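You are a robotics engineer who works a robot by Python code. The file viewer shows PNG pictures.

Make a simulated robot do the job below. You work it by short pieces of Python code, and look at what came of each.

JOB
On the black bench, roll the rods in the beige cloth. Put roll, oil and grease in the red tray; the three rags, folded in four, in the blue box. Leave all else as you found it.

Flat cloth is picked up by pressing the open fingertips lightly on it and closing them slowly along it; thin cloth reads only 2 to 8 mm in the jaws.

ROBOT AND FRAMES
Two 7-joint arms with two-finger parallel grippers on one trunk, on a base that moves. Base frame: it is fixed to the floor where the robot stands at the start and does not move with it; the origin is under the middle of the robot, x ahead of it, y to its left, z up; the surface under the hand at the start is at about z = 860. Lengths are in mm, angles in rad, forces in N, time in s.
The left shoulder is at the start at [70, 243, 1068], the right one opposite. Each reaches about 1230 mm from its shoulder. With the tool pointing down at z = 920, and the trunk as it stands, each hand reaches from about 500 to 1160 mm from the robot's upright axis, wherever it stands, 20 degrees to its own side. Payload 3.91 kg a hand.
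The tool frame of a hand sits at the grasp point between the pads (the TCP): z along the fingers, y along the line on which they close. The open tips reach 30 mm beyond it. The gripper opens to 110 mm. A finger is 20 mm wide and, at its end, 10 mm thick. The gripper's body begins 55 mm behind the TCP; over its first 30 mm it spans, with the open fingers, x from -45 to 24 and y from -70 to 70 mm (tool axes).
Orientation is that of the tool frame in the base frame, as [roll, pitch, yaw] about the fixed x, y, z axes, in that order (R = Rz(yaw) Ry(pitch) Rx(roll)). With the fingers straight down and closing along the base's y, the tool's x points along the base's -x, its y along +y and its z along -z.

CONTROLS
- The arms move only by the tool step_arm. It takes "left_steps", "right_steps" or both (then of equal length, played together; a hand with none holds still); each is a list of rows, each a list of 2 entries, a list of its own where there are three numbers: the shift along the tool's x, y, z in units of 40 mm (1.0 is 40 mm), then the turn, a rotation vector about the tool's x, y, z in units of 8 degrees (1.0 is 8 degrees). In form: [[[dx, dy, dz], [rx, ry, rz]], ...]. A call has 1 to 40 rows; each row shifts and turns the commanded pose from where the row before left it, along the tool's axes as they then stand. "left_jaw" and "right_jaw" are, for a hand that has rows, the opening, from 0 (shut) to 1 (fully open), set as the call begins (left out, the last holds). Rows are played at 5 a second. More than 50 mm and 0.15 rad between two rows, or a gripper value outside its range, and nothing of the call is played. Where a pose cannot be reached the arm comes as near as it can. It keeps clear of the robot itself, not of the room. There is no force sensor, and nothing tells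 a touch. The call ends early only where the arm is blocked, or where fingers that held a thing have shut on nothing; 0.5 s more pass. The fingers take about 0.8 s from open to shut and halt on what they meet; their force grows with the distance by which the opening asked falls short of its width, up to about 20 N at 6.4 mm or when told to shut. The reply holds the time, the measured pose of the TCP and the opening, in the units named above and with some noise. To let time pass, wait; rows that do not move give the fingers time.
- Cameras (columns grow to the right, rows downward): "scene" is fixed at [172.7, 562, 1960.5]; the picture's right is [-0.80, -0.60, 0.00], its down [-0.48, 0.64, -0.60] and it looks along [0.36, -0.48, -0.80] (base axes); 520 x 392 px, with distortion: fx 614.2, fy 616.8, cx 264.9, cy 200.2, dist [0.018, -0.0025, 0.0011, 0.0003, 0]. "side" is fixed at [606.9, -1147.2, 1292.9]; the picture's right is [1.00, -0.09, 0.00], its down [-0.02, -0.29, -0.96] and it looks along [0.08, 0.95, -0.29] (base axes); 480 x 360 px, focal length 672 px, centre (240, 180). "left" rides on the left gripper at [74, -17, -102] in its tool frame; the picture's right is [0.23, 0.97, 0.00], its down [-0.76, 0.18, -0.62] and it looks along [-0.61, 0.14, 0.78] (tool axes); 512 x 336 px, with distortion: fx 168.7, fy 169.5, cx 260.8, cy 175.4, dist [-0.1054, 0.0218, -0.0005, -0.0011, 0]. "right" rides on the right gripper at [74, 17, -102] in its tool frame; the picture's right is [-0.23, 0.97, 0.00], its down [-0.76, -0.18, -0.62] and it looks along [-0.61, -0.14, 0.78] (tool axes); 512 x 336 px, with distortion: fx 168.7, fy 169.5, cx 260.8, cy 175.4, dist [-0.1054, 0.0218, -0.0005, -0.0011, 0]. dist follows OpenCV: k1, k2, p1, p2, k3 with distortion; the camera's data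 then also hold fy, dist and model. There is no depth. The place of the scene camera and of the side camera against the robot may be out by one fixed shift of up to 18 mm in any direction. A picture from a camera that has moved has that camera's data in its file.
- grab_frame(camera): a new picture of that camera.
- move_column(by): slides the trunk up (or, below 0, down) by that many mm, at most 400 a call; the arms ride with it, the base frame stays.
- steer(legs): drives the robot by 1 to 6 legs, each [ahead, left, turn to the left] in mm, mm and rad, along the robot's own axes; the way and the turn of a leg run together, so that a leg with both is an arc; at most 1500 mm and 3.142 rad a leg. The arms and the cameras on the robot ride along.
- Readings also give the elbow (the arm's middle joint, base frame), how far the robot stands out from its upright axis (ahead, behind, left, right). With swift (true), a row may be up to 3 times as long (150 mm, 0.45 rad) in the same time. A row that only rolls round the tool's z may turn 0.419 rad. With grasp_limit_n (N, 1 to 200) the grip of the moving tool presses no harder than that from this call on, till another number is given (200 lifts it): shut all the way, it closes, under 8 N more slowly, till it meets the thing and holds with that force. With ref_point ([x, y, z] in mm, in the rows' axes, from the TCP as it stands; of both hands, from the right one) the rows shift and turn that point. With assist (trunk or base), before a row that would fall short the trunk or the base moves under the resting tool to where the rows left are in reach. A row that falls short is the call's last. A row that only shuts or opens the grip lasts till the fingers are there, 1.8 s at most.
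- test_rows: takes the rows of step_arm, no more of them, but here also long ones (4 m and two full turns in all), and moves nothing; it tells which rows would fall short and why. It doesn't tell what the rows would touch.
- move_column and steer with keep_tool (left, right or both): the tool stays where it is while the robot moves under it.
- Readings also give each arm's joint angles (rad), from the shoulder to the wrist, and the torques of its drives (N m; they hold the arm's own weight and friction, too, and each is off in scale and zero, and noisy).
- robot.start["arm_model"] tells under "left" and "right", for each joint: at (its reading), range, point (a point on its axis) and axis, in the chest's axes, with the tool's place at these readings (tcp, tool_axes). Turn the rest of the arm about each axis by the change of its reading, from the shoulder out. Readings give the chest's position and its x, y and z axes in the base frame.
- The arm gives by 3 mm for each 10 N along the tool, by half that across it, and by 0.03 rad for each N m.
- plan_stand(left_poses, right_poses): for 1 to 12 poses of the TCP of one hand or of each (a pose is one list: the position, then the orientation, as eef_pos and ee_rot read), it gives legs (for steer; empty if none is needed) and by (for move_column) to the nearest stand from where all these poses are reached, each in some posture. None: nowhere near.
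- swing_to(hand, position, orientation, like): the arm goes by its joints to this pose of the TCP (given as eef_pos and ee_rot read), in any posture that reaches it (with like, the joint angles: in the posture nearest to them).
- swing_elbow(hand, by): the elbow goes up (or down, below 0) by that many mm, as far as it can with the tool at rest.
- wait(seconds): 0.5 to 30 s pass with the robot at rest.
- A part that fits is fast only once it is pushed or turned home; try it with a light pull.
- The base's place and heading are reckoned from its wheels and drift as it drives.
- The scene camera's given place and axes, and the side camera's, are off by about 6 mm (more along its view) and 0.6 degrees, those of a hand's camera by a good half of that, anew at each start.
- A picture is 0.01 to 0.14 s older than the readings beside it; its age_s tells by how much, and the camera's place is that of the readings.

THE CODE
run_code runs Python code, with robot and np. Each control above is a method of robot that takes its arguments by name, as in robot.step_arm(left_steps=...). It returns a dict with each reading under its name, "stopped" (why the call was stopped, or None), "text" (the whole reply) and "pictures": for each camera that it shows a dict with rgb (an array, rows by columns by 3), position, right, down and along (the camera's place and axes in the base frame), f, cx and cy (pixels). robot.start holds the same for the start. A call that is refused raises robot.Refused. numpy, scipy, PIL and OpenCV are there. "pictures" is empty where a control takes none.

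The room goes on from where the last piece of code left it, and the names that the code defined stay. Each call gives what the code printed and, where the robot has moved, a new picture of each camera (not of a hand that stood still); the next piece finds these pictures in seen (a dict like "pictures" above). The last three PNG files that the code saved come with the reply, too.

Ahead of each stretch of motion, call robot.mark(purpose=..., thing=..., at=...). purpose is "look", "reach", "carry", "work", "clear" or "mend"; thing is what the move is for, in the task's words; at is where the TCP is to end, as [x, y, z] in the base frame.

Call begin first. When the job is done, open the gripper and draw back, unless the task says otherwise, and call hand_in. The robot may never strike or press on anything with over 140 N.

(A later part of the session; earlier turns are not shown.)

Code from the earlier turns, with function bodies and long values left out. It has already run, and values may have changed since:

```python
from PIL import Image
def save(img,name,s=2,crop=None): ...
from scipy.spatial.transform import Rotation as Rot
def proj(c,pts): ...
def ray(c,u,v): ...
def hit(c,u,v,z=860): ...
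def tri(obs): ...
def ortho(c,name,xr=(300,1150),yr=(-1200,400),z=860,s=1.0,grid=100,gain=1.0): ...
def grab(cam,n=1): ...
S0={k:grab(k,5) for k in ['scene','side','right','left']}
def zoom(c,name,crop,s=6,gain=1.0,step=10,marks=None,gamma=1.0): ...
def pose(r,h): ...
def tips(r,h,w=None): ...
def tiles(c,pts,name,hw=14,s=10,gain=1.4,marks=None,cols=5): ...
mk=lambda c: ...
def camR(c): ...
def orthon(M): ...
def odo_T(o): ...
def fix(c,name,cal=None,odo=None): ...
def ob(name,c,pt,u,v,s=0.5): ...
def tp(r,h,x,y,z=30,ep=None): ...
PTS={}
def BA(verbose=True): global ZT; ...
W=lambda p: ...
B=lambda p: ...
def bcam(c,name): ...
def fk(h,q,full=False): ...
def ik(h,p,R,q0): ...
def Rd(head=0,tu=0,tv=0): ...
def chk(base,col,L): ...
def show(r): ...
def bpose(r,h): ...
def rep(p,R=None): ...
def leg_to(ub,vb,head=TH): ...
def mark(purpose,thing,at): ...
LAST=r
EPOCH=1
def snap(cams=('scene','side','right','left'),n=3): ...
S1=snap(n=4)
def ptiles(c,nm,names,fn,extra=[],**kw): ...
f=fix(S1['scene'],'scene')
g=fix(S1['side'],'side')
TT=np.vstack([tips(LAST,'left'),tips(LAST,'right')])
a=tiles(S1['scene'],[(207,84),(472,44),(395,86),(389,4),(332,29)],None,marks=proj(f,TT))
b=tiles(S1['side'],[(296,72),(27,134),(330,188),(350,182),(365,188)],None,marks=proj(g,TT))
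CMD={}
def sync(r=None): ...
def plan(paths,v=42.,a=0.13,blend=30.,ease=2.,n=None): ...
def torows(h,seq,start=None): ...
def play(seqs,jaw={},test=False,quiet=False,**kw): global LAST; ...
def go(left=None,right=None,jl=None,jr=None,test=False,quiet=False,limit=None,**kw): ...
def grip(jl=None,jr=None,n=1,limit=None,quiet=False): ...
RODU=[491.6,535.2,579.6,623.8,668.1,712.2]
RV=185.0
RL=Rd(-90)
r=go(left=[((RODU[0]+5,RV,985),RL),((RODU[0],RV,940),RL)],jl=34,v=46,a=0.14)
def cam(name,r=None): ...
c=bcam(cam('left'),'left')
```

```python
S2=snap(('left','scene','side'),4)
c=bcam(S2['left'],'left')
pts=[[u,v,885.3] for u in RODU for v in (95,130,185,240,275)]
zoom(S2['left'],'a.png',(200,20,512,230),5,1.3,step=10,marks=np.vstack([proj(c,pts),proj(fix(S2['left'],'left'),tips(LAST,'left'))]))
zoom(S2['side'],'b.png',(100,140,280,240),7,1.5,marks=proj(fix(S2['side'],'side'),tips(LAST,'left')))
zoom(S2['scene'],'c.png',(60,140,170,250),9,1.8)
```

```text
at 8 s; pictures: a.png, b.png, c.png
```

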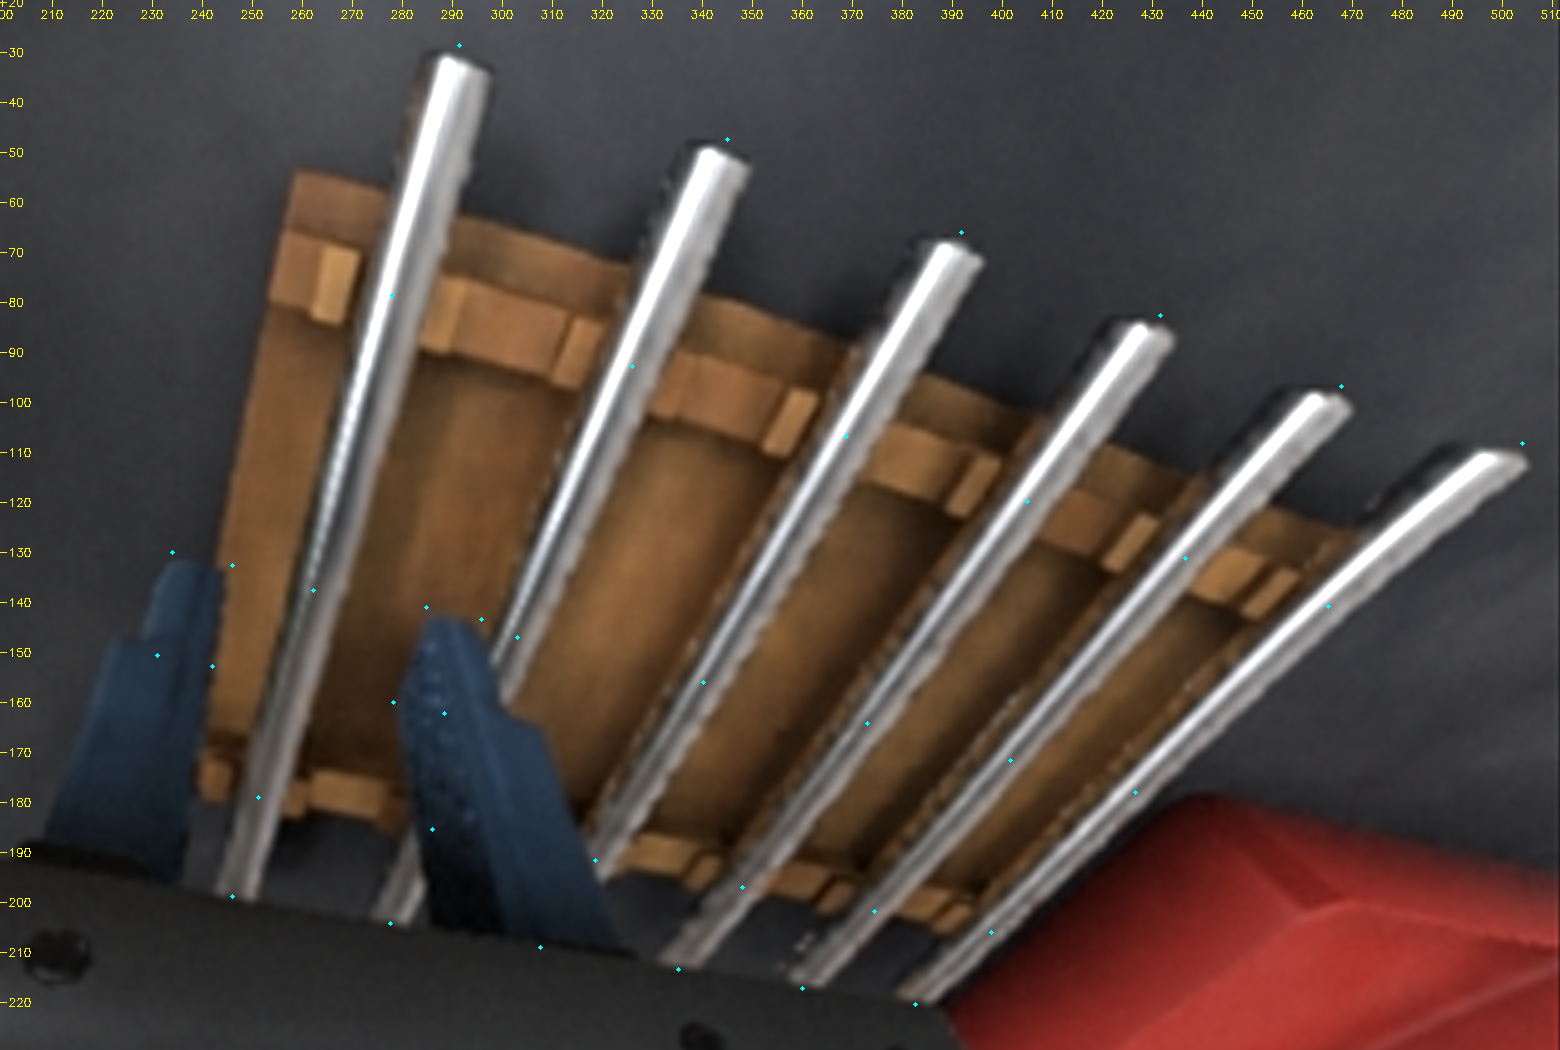

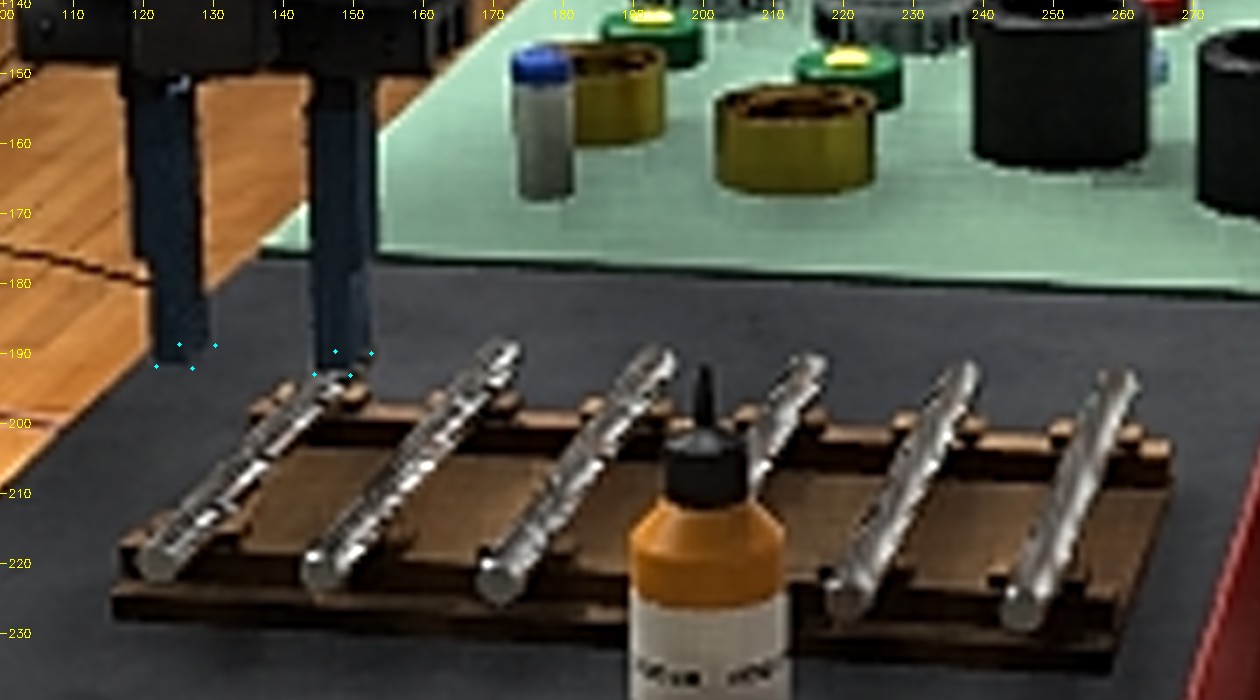

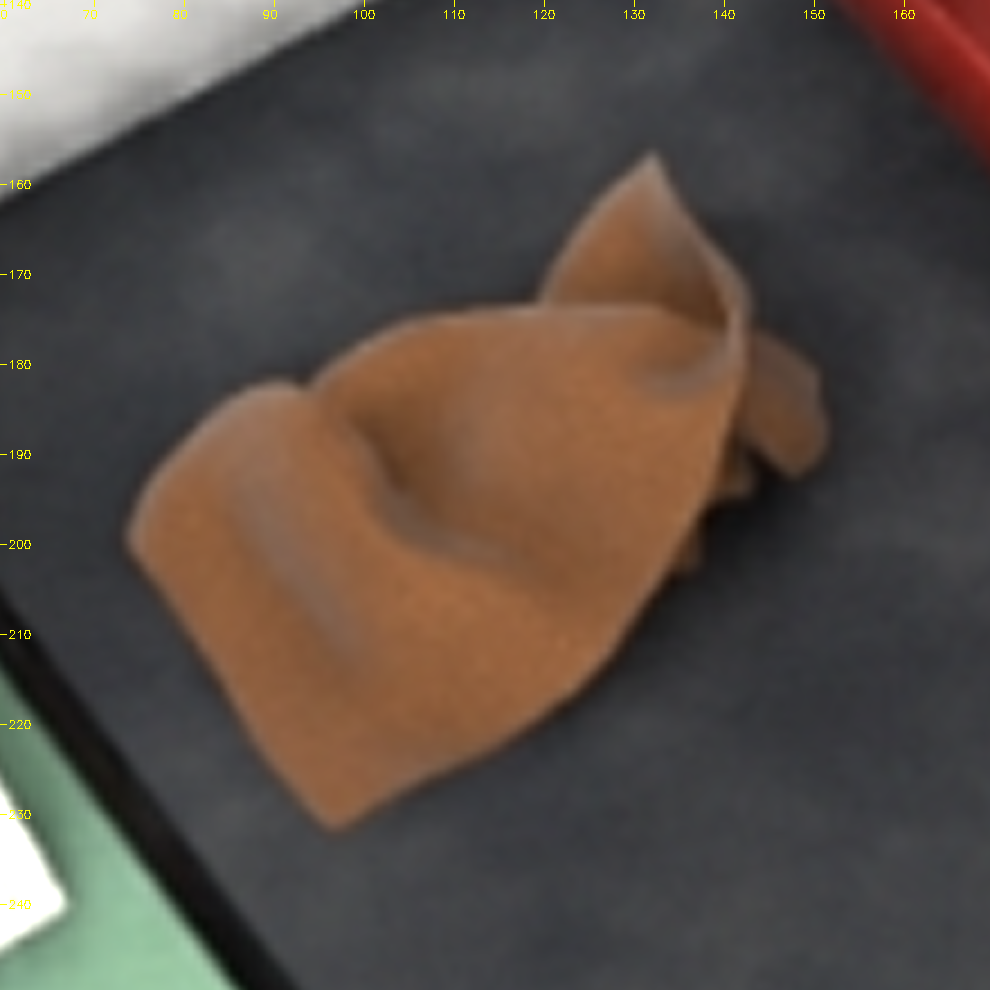

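```python
c=S2['left']
for i,(u,v) in enumerate([(290.5,32),(343,50.8),(390,69),(429,85.2),(464,99.5),(499,111)]): ob('left',c,'rL%d'%i,u,v,.7)
for i,(X,Y) in enumerate([(703,1208),(620,1114),(537,1020),(459,930)]): ob('scene',S0['scene'],'rL%d'%i,129.5+X/6,99.5+Y/6,.6)
for i,(X,Y) in zip([1,2,3,4,5],[(508,353),(660,360),(810,365),(962,373),(1122,380)]): ob('side',S2['side'],'rL%d'%i,99.5+X/7,139.5+Y/7,.7)
w=LAST['left_gripper_width']/2
ob('left',c,tp(LAST,'left',10,-w),244.5,132.5,1.2);ob('left',c,tp(LAST,'left',10,w),285,142,1.2)
ob('side',S2['side'],tp(LAST,'left',-10,-w-5),124,191.7,.8);ob('side',S2['side'],tp(LAST,'left',-10,w+5),147,192.7,.8)
BA()
for i in range(6):print(B(PTS['rL%d'%i]).round(1),B(PTS['rR%d'%i]).round(1))
```

```text
zt 860.5
scene [-10.5  -7.7  18.5] [-0.56 -0.11 -0.32]
side [ 8.  -0.2 -7.3] [-0.17 -0.05  0.16]
left [-0.6  1.1  1.2] [-0.13 -0.02 -0.34]
right [-2.  -1.5  6.1] [-0.11  0.06 -0.  ]
{0: array([0., 0., 0.]), 1: array([ 0.4 , -0.58,  0.  ])}
rms 0.39936195793972235
[491.6 273.7 886.7] [492.1  94.3 884.5]
[535.5 273.6 884.9] [535.3  94.3 884.7]
[580.5 274.  885. ] [579.6  94.7 885.5]
[624.1 274.1 885.4] [623.5  94.6 885. ]
[667.9 274.  885.4] [667.9  94.4 885.7]
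[712.2 274.  885.3] [712.3  94.5 885.7]
at 8 s; pictures: none, as the robot has not moved
```

```python
sync();RV=184.2;CV=-116.;RLc=Rd(-90.7)
RODU=[491.8,535.4,580,623.8,667.9,712.2]
mark('reach','rod',[RODU[0],RV,910])
go(left=[((RODU[0],RV,910),RL)],v=20)
grip(jl=0)
assert 7<LAST['left_gripper_width']<14
mark('carry','rod',[480,CV,892.5])
go(left=[((RODU[0],RV,945),RL),((480,CV,935),RLc),((480,CV,897),RLc)],v=[30,45,22],blend=[22,25,0])
print(LAST['left_joint torques'])
S=snap(('left','side'),2)
zoom(S['left'],'a.png',(120,0,400,230),4,1.2,step=20)
zoom(S['side'],'b.png',(40,200,200,320),7,1.3)
```

```text
t=9.0 left at [491.1 184.3 910.3] err [-0.7  0.1  0.3] rot [-0.  -0.3 -0.2] w=33.8
t=9.7 left at [491.8 184.3 910.6] err [0.  0.1 0.6] rot [-0.  -0.3 -0.2] w=11.5
t=13.3 left at [ 478.5 -115.4  897.6] err [-1.5  0.6  0.6] rot [-0.  -0.1 -0.5] w=11.5
[39.96, 2.57, 15.47, 2.78, 0.04, -0.26, -0.23]
at 13 s; pictures: scene, left, side, a.png, b.png
```

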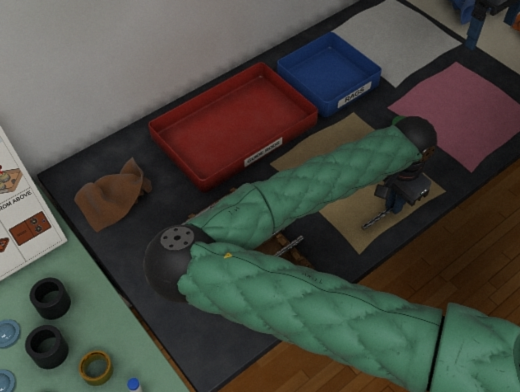

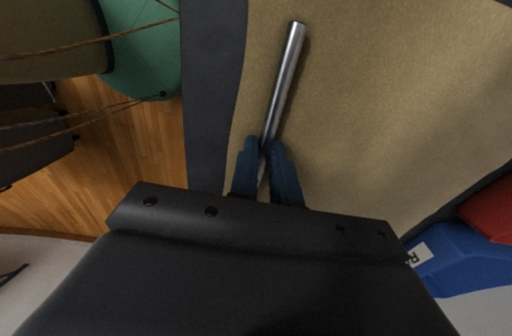

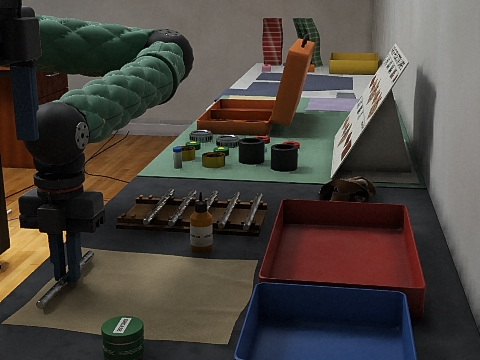

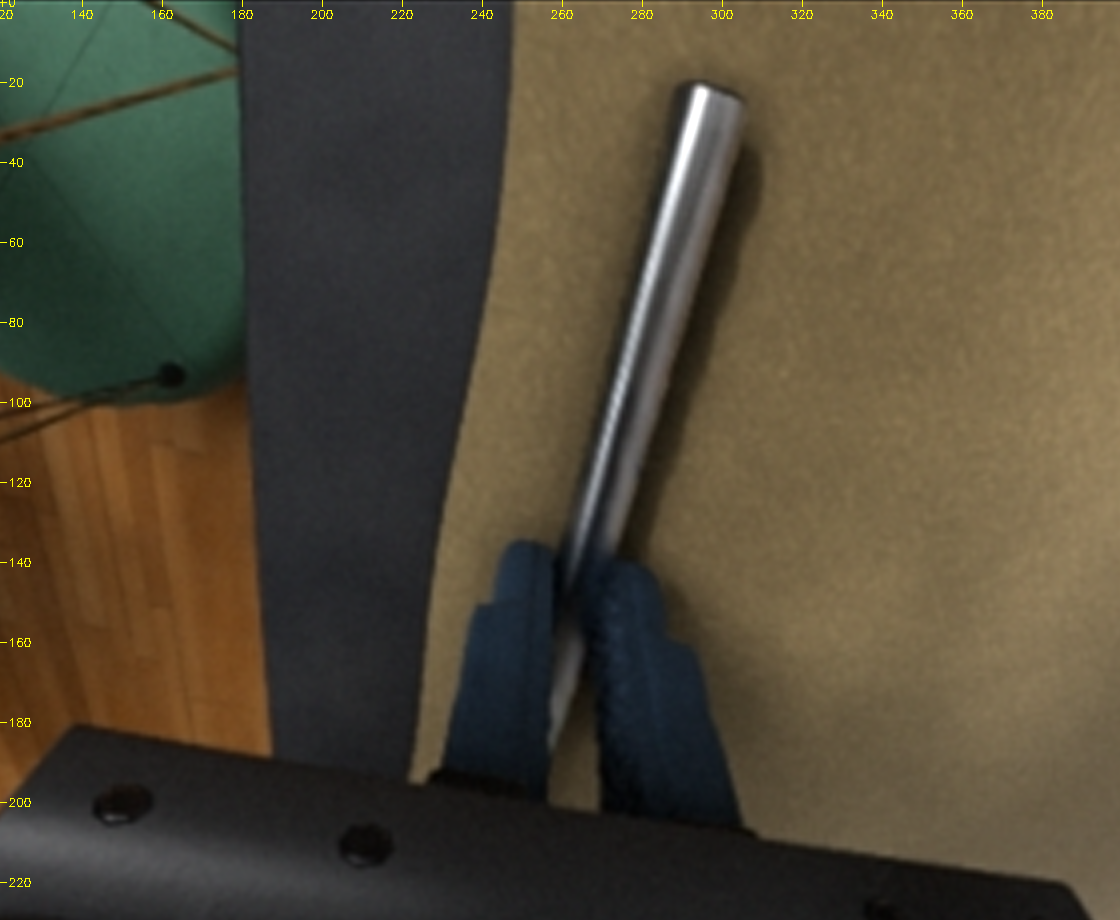

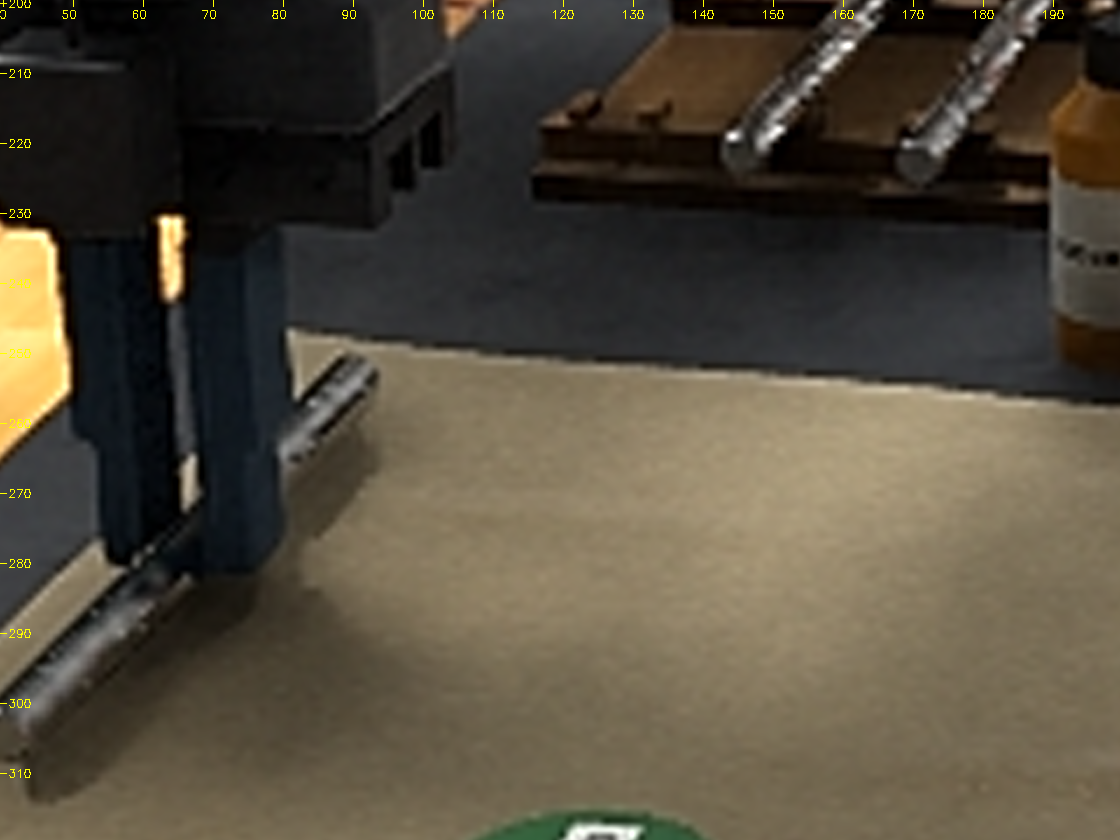

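```python
KF={}
def skew(v):return np.array([[0,-v[2],v[1]],[v[2],0,-v[0]],[-v[1],v[0],0]])
def kreset(h): KF[h]=[np.diag([.7**2]*3+[.005**2]*3),CMD[h][0].copy()]
def kupd(hs=('left',),sp=.6,sr=.004,usez=True):
    for h in hs:
        P_,p0=KF[h];p,R=CMD[h];F=np.eye(6);F[:3,3:]=-skew(p-p0);P_=F@P_@F.T+np.diag([.15**2]*3+[.0004**2]*3)
        q,Q=bpose(LAST,h);y=np.concatenate([q-p,Rot.from_matrix(Q@R.T).as_rotvec()])
        K=P_@np.linalg.inv(P_+np.diag([sp**2,sp**2,sp**2 if usez else 1e4]+[sr**2]*3));d=K@y
        CMD[h]=(p+d[:3],Rot.from_rotvec(d[3:]).as_matrix()@R);KF[h]=[(np.eye(6)-K)@P_,CMD[h][0].copy()]
kreset('left');kreset('right');KF['left'][1]=np.array([492.3,186.7,938.6]);kupd()
print(CMD['left'])
go(left=[((480,CV,892.0),RLc)],v=6);print(LAST['left_joint torques'])
mark('clear','rod',[480,CV,925])
grip(jl=17)
go(left=[((480,CV,925),RLc)],v=20);kupd()
S=snap(('left','side'),2)
zoom(S['left'],'a.png',(120,0,400,230),4,1.2,step=20,marks=proj(bcam(S['left'],'left'),[[480+(v-CV)*.012,v,867] for v in(CV+90,CV+45,CV,CV-45)]))
zoom(S['side'],'b.png',(20,200,180,330),7,1.3,marks=proj(bcam(S['side'],'side'),[[480+(v-CV)*.012,v,867] for v in(CV+90,CV-90)]))
```

```text
(array([ 478.51, -115.61,  897.46]), array([[ 0.02,  1.  ,  0.  ],
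       [ 1.  , -0.02, -0.  ],
       [-0.  ,  0.  , -1.  ]]))
t=14.2 left at [ 479.3 -115.9  893.1] err [-0.7  0.1  1.1] rot [-0. -0. -0.] w=11.5
[38.07, 2.02, 15.32, 1.99, -0.17, -0.16, 0.05]
t=15.0 left at [ 479.4 -116.2  891.8] err [-0.6 -0.2 -0.2] rot [ 0.1 -0.  -0. ] w=17.5
t=16.2 left at [ 479.8 -116.3  925.1] err [-0.2 -0.3  0.1] rot [ 0.1 -0.  -0. ] w=17.5
at 16 s; pictures: scene, left, side, a.png, b.png
```

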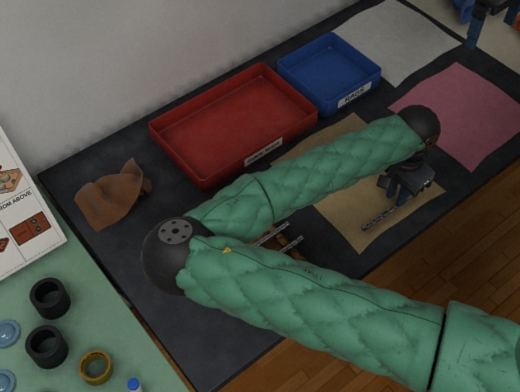

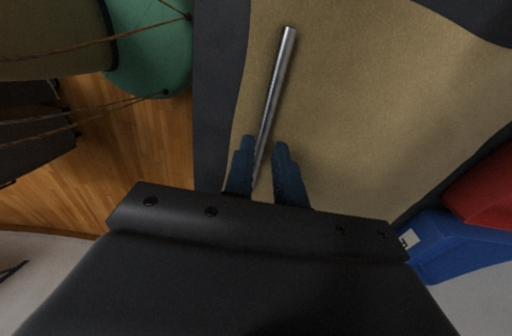

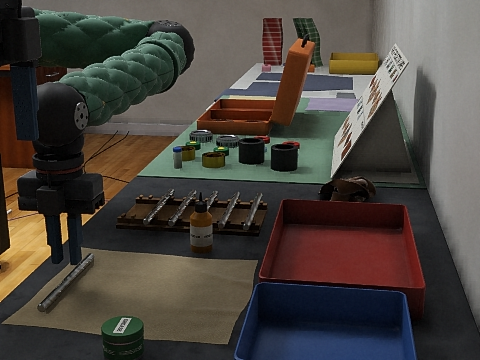

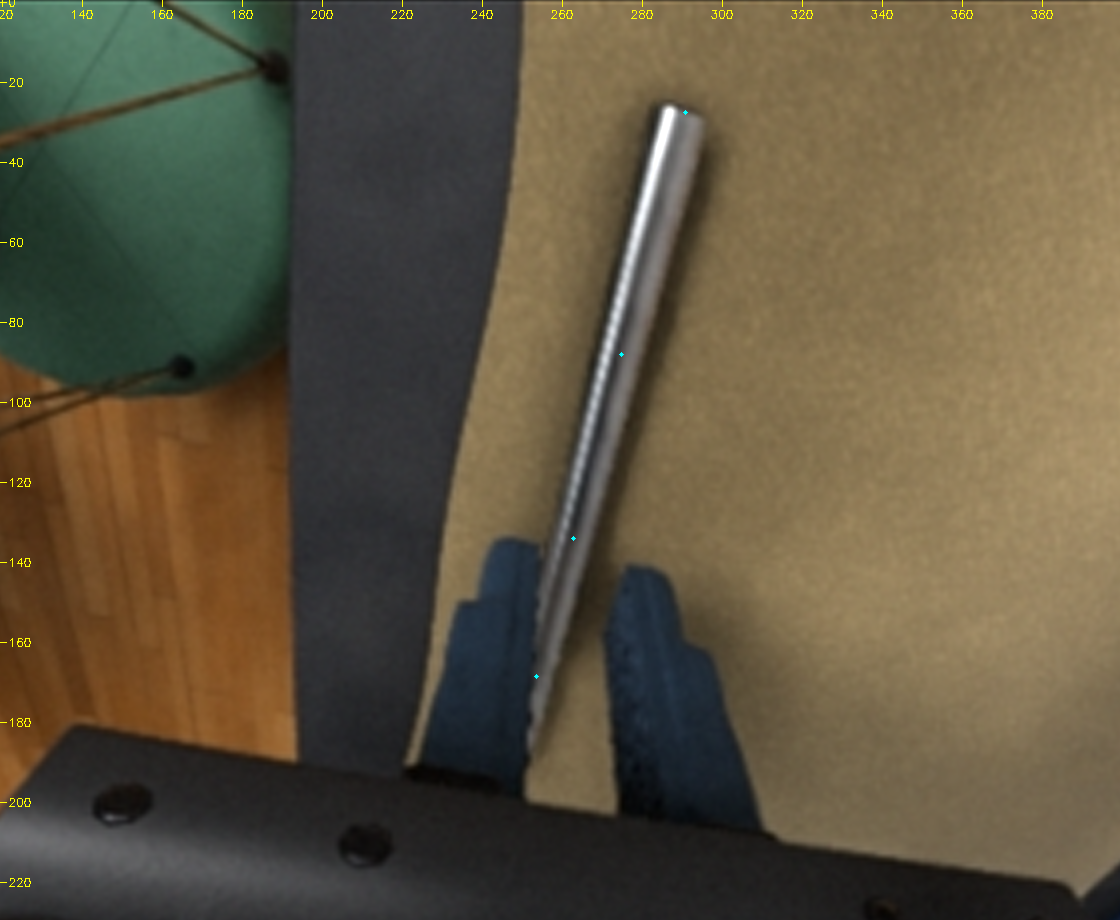

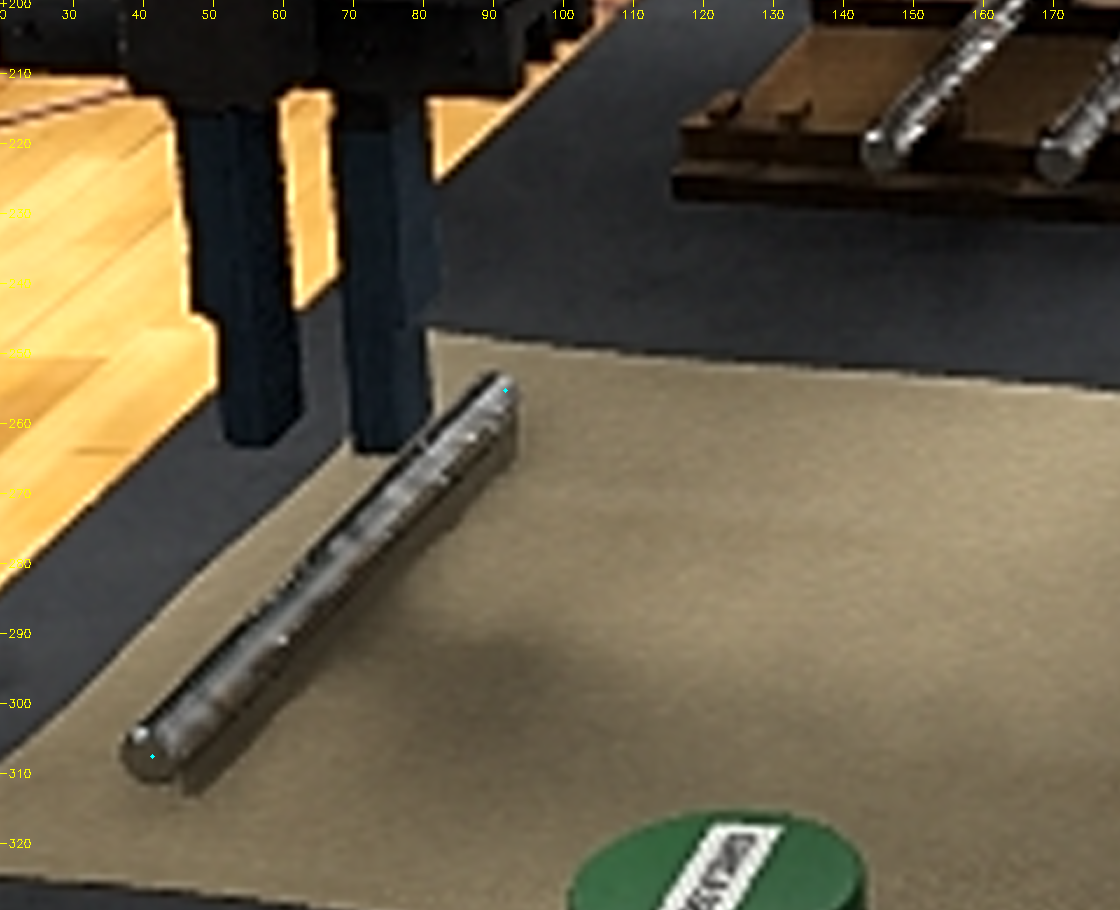

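```python
def rod(i,up):
    u=RODU[i];p0=CMD['left'][0]
    mark('reach','rod',[u,RV,910])
    W_=[((p0[0],p0[1],938),RLc)] if p0[2]<915 else []
    if u>600: W_+=[((585,95,945),RL)]
    W_+=[((u,RV,942),RL),((u,RV,910),RL)]
    if p0[2]<915:
        # rise clear of the laid rods with the narrow opening first
        pass
    go(left=W_,jl=20,v=[46]*(len(W_)-1)+[20],blend=[25]*(len(W_)-2)+[16,0],quiet=True);kupd()
    e=bpose(LAST,'left')[0]-[u,RV,910];print('at rod',i,e.round(1))
    grip(jl=0,quiet=True);assert 7<LAST['left_gripper_width']<14
    mark('carry','rod',[up,CV,892.5])
    W_=[((u,RV,945),RL)]+([((585,RV-15,945),RL)] if u>600 else [])+[((up,CV,925),RLc),((up,CV,900),RLc),((up,CV,892.3),RLc)]
    go(left=W_,v=[30]+[46]*(len(W_)-3)+[20,8],blend=[22]+[30]*(len(W_)-4)+[16,0,0]);kupd(usez=False)
    mark('clear','rod',[up,CV,938])
    grip(jl=17,quiet=True)
def rod(i,up):
    u=RODU[i];p0=CMD['left'][0]
    mark('reach','rod',[u,RV,910])
    W_=[((p0[0],p0[1],938),RLc)] if p0[2]<915 else []
    if u>600: W_+=[((585,95,945),RL)]
    W_+=[((u,RV,942),RL),((u,RV,910),RL)]
    sq=plan({'left':W_},v=[24 if p0[2]<915 else 46]+[46]*(len(W_)-2)+[20],blend=[25]*(len(W_)-2)+[16,0])['left']
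    if p0[2]<915:
        k=next(j for j,(p,R) in enumerate(sq) if p[2]>915)+1
        play({'left':sq[:k]},quiet=True);sq=sq[k:]
    play({'left':sq},{'left':32},quiet=True);kupd()
    e=bpose(LAST,'left')[0]-[u,RV,910];print('at rod',i,e.round(1))
    grip(jl=0,quiet=True);assert 7<LAST['left_gripper_width']<14
    mark('carry','rod',[up,CV,892.5])
    W_=[((u,RV,945),RL)]+([((585,RV-15,945),RL)] if u>600 else [])+[((up,CV,925),RLc),((up,CV,900),RLc),((up,CV,892.3),RLc)]
    go(left=W_,v=[30]+[46]*(len(W_)-3)+[20,8],blend=[22]+[30]*(len(W_)-4)+[16,0,0]);kupd(usez=False)
    mark('clear','rod',[up,CV,938])
    grip(jl=17,quiet=True)
rod(1,504);rod(2,528)
```

```text
at rod 1 [-0.  -0.2  0.1]
t=24.0 left at [ 504.2 -116.1  893.3] err [ 0.2 -0.1  1. ] rot [-0.  -0.1 -0. ] w=11.5
at rod 2 [-0.3  0.1  0.7]
t=32.5 left at [ 528.2 -116.3  892.9] err [ 0.2 -0.3  0.6] rot [0.2 0.1 0.1] w=11.5
at 33 s; pictures: scene, left, side
```

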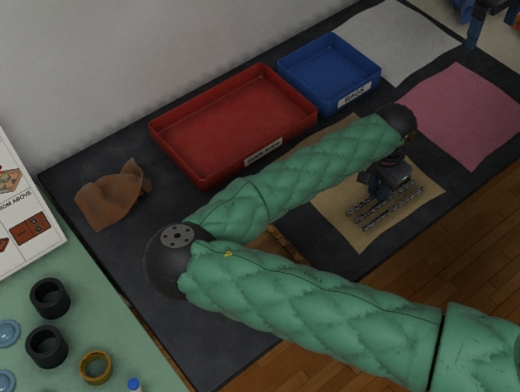

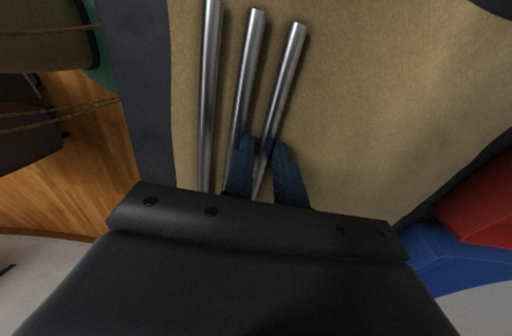

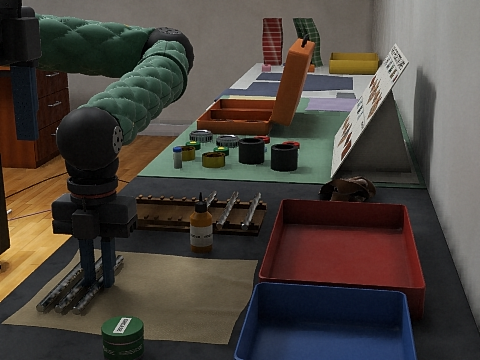

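```python
def rod(i,up):
    u=RODU[i];p0=CMD['left'][0]
    mark('reach','rod',[u,RV,910])
    W_=[((p0[0],p0[1],938),RLc),((588,100,945),RL),((u,RV,945),RL),((u,RV,910),RL)]
    go(left=W_,v=[26,46,46,18],blend=[22,30,14,0],quiet=True);kupd()
    e=bpose(LAST,'left')[0]-[u,RV,910];print('at rod',i,e.round(1));assert abs(e[2])<2
    grip(jl=0,quiet=True);assert 7<LAST['left_gripper_width']<14
    mark('carry','rod',[up,CV,892.5])
    W_=[((u,RV,945),RL),((585,RV-10,945),RL),((up,CV,925),RLc),((up,CV,900),RLc),((up,CV,892.3),RLc)]
    go(left=W_,v=[30,46,46,20,8],blend=[22,25,16,0,0]);kupd(usez=False)
    mark('clear','rod',[up,CV,938])
    grip(jl=17,quiet=True)
rod(3,552);rod(4,576);rod(5,600)
```

```text
at rod 3 [-0.8 -0.2  0.8]
t=41.3 left at [ 552.1 -115.6  892.8] err [0.1 0.4 0.5] rot [-0.2  0.1  0.2] w=11.5
at rod 4 [-0.1  0.1  0.6]
t=49.4 left at [ 576.4 -117.5  892.5] err [ 0.4 -1.5  0.2] rot [-0.  -0.   0.2] w=11.5
at rod 5 [-0.4  0.6  0.3]
t=59.2 left at [ 599.7 -116.5  892.6] err [-0.3 -0.5  0.3] rot [0.1 0.1 0.2] w=11.5
at 60 s; pictures: scene, left, side
```

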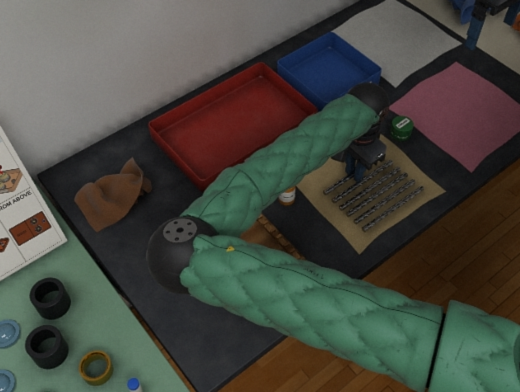

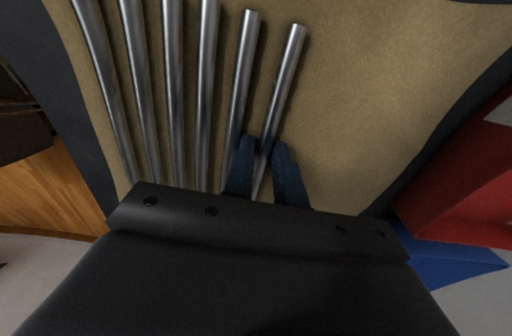

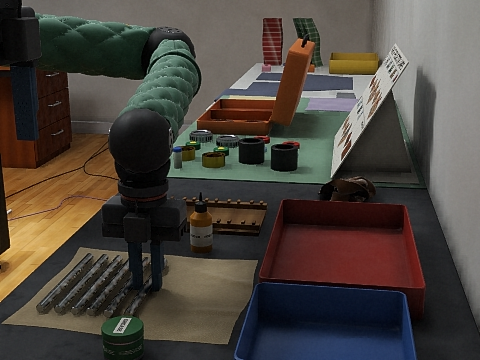

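```python
RR=Rd(90)
mark('reach','beige cloth',[464,-3,891])
go(left=[((600,CV,940),RLc),((464,-3,945),RL),((464,-3,912),RL)],v=[26,46,22],blend=[22,20,0]);kupd()
def chest(p,R):
    cp=np.array(LAST['chest position']);CA=orthon(np.array(LAST['chest axes']))
    q,Q=rep(p,R)
    # chest axes: columns are the axes
    return CA.T@(q-cp),CA.T@Q
p,R=bpose(LAST,'left');a,b=chest(p,R);print(a,fk('left',LAST['left_joint angles'])[0],LAST['chest axes'],LAST['left_joint angles'])
q,e=ik('right',*chest([464,-240,1000],RR),np.array([1.5,0.8,-1.7,2.3,1.4,-1.45,0.0]));print(q,e)
```

```text
t=63.0 left at [464.4  -3.1 911.4] err [ 0.4 -0.1 -0.6] rot [-0.  -0.1 -0. ] w=17.5
[ 495.31 -152.78 -307.46] [ 506.02  101.66 -294.03] [[0.9694, -0.2455, -0.0083], [0.2455, 0.9694, 0.0013], [0.0078, -0.0033, 1.0]] [1.431, 0.784, -1.682, 2.339, 1.344, -1.489, 0.003]
[ 1.04  1.5  -1.13  2.51  1.61 -1.58 -0.08] 33.46744201931977
at 63 s; pictures: scene, left, side
```

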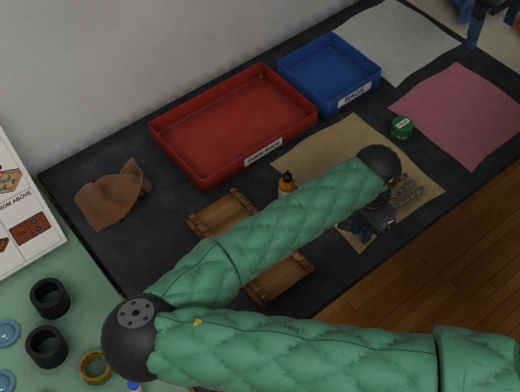

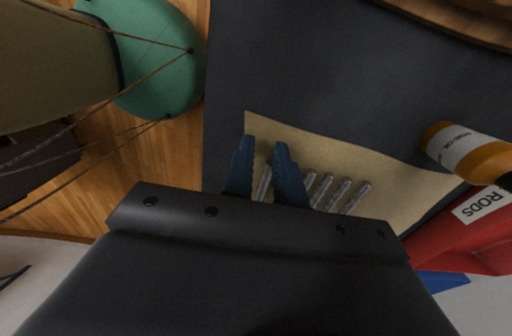

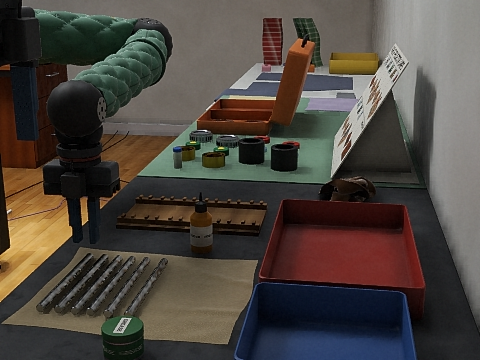

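```python
def chest(p,R):
    cp=np.array(LAST['chest position']);CA=orthon(np.array(LAST['chest axes']));q,Q=rep(p,R)
    return CA@(q-cp),CA@Q
print(chest(*bpose(LAST,'left'))[0],fk('left',LAST['left_joint angles'])[0])
tgt=[464,-232,985]
q,e=ik('right',*chest(tgt,RR),np.array([1.45,0.8,-1.7,2.3,1.4,-1.5,0.0]));print(q,e)
assert e<2
def swing(h,p,R,like=None):
    global LAST
    a,b=rep(p,R);kw={} if like is None else {'like':[float(x) for x in like]}
    LAST=robot.swing_to(hand=h,position=[float(x) for x in a],orientation=[float(x) for x in Rot.from_matrix(b).as_euler('xyz')],**kw)
    CMD[h]=bpose(LAST,h);kreset(h);show(LAST);print(LAST[h+'_joint angles'])
# my own look at a joint-space way there
q0=np.array(LAST['right_joint angles'])
cp=np.array(LAST['chest position']);CA=orthon(np.array(LAST['chest axes']))
for t in np.linspace(0,1,7):
    p_,R_,pts=fk('right',q0+(q-q0)*t,True);print(B(CA.T@p_+cp).round(),B(CA.T@pts[5]+cp).round())
```

```text
[ 513.39  101.24 -298.96] [ 506.02  101.66 -294.03]
[ 1.53  0.85 -1.63  2.36  1.49 -1.53 -0.06] 0.00018868332862296476
[ 544. -403. 1173.] [ 542. -403. 1363.]
[ 499. -254. 1184.] [ 539. -370. 1328.]
[ 496. -158. 1246.] [ 531. -338. 1295.]
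[ 557. -122. 1267.] [ 519. -309. 1262.]
[ 611. -129. 1191.] [ 504. -281. 1231.]
[ 579. -166. 1063.] [ 485. -255. 1202.]
[ 463. -232.  985.] [ 463. -232. 1175.]
at 63 s; pictures: none, as the robot has not moved
```

```python
mark('reach','beige cloth',[461,-227,891])
swing('right',tgt,RR,q)
go(left=[((463.5,-3,900),RL)],right=[((460.5,-227,900),RR)],jl=30,jr=30,v=30);kupd(('left','right'))
S=snap(('left','right','side'),2)
def orth2(S,name,xr,yr,z=861,s=4,gain=1.2,grid=20,cams=('left','right')):
    Image.fromarray(np.vstack([ortho(bcam(S[k],k),None,xr=xr,yr=yr,z=z,s=s,grid=grid,gain=gain) for k in cams])).save(name)
orth2(S,'a.png',(410,560),(-290,60))
```

```text
t=69.3 stopped=None
 left [464.7  -2.8 911.1] z-axis [ 0. -0. -1.] x-axis [0. 1. 0.] w=17.5
 right [ 464.1 -232.   985.4] z-axis [-0.  0. -1.] x-axis [ 0. -1. -0.] w=110.0
[1.543, 0.852, -1.63, 2.379, 1.496, -1.527, -0.049]
t=70.7 left at [463.7  -3.3 899.9] err [ 0.2 -0.3 -0.1] rot [-0.  -0.1 -0. ] w=30.5
t=70.7 right at [ 460.4 -227.1  899.9] err [-0.1 -0.1 -0.1] rot [-0.1  0.1  0.1] w=30.0
at 71 s; pictures: scene, right, left, side, a.png
```

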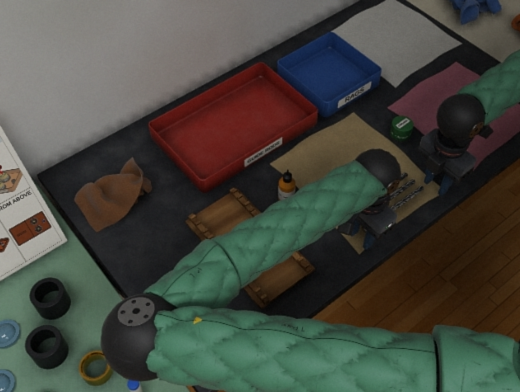

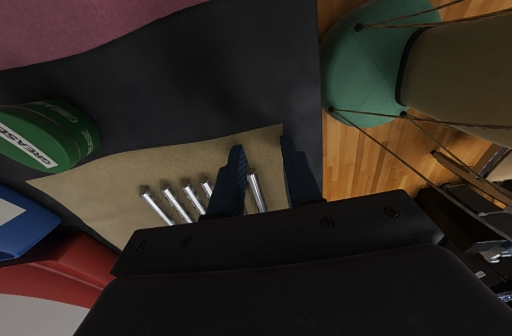

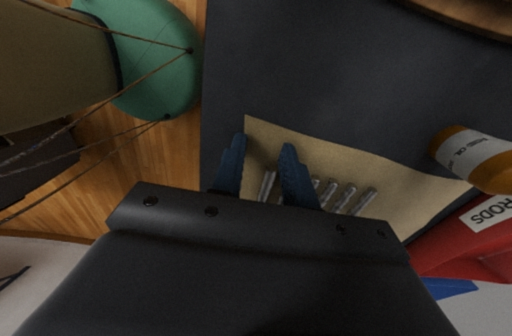

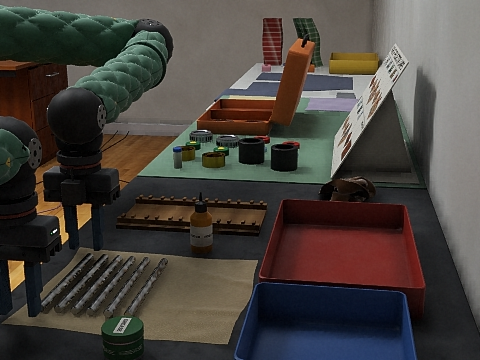

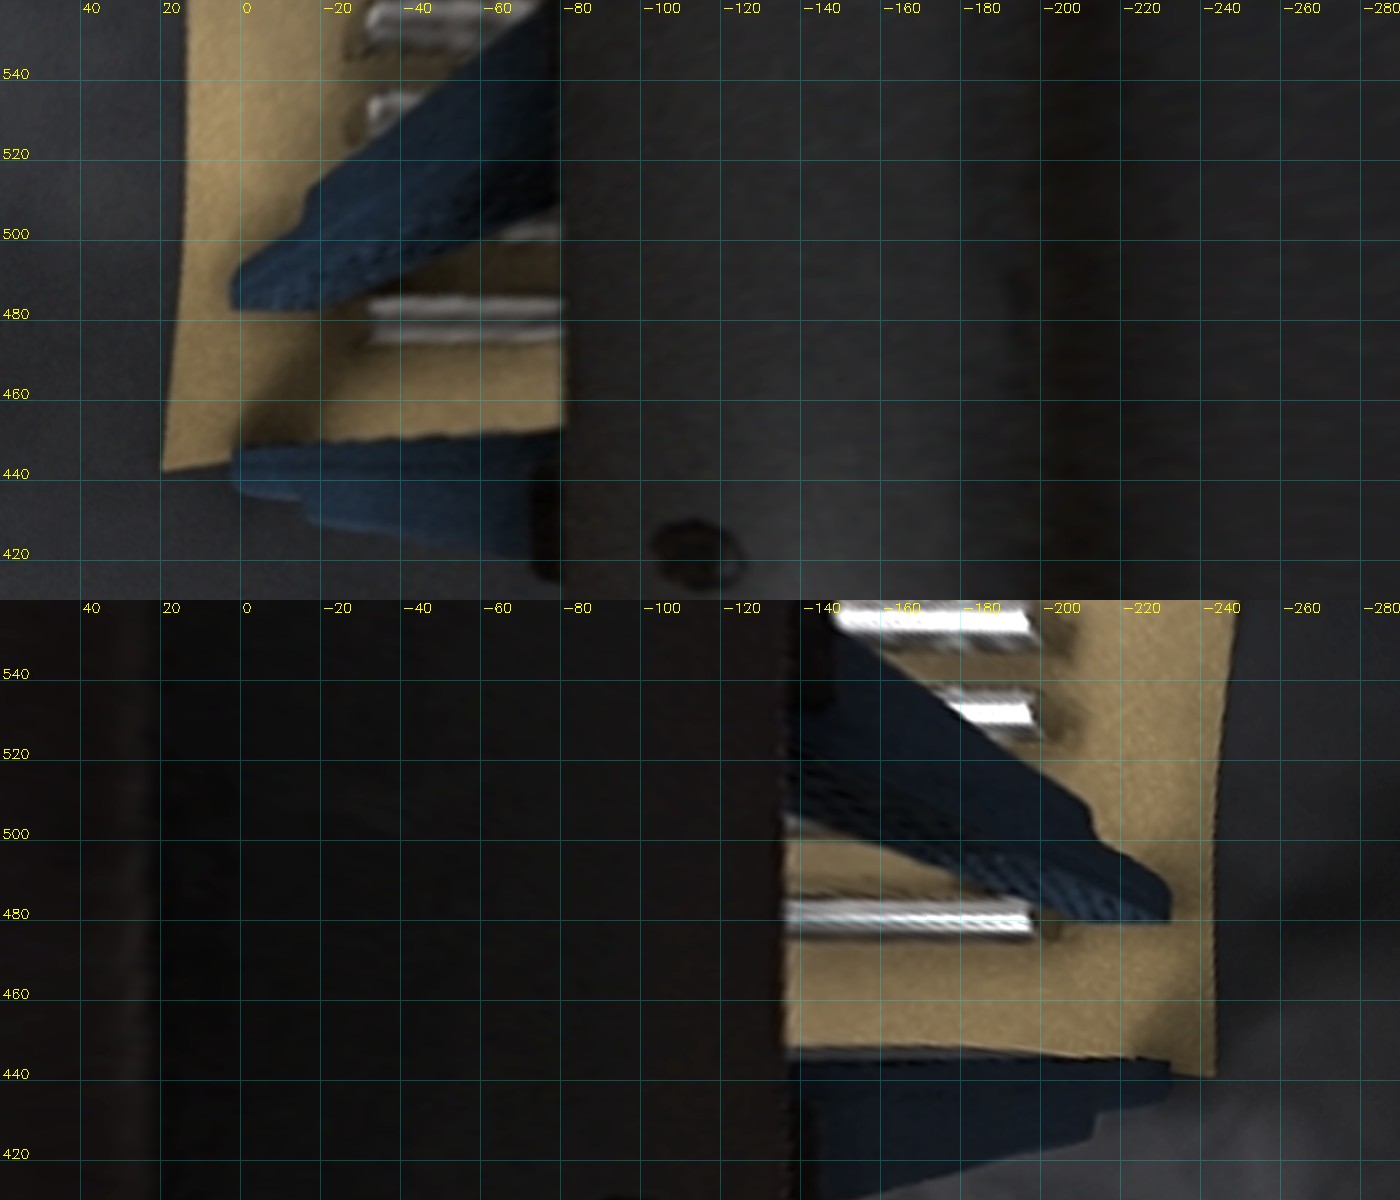

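```python
print(LAST['left_joint torques'],LAST['right_joint torques'])
go(left=[((466.5,-2,889.5),RL)],right=[((464,-228,889.5),RR)],v=7)
print(LAST['left_joint torques'],LAST['right_joint torques'])
```

```text
[32.39, 2.91, 14.76, 0.91, 0.16, -0.23, 0.06] [36.98, -0.78, 18.19, 1.59, -0.27, 0.43, 0.18]
t=71.7 left at [466.5  -2.1 891.1] err [-0.  -0.1  1.6] rot [-0.  -0.1 -0. ] w=30.5
t=71.7 right at [ 464.1 -227.7  891.6] err [0.1 0.3 2.1] rot [-0.1  0.1  0.1] w=30.0
[32.53, 5.55, 11.82, 1.56, -0.16, -0.06, 0.11] [34.86, -0.31, 17.11, 1.72, -0.37, 0.3, -0.09]
at 72 s; pictures: scene, right, left, side
```

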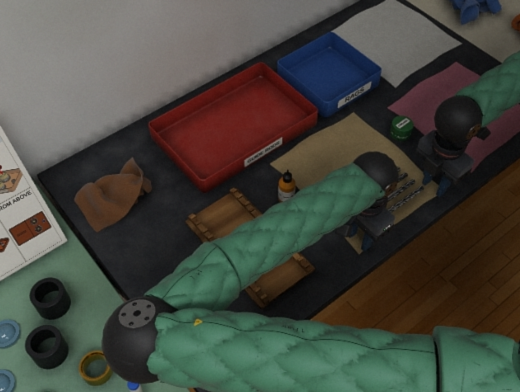

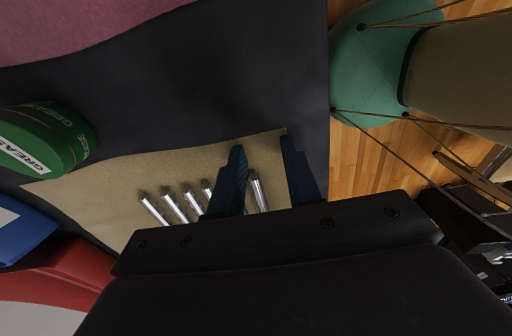

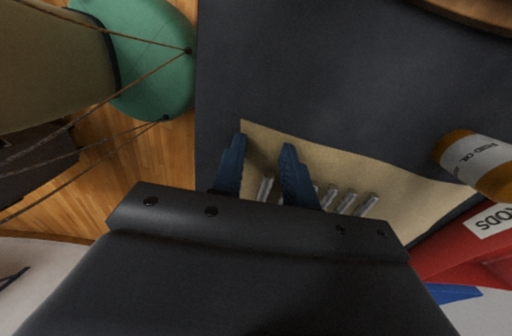

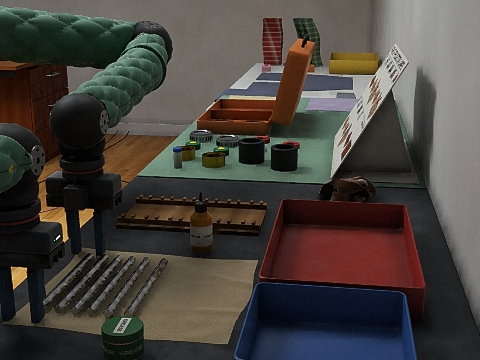

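```python
def shift(h,d,n):
    p,R=CMD[h];return [(p+np.array(d,float)*(k+1)/n,R) for k in range(n)]
play({h:shift(h,[11,0,0.4],4) for h in('left','right')},{'left':0,'right':0},grasp_limit_n=7)
def look(name='a.png',crop=(150,60,400,220),s=5,gain=1.3,cams=('left','right'),n=2):
    global S
    S=snap(tuple(cams),n)
    ims=[zoom(S[k],None,crop if k=='left' else (521-crop[2],crop[1],521-crop[0],crop[3]),s,gain*(1.2 if k=='right' else 1),step=20) for k in cams]
    Image.fromarray(np.vstack(ims)).save(name)
def side(name='b.png',crop=(0,220,200,345),s=7,gain=1.4,marks=None):
    c=snap(('side',),3)['side'];zoom(c,name,crop,s,gain,marks=None if marks is None else proj(bcam(c,'side'),marks));return c
look();side()
```

```text
t=73.0 left at [478.4  -2.4 891.1] err [ 0.9 -0.4  1.2] rot [ 0.   0.1 -0.1] w=16.0
t=73.0 right at [ 475.3 -227.9  891.6] err [0.3 0.1 1.7] rot [-0.  -0.2 -0.3] w=18.2
at 74 s; pictures: scene, right, left, side, a.png, b.png
```

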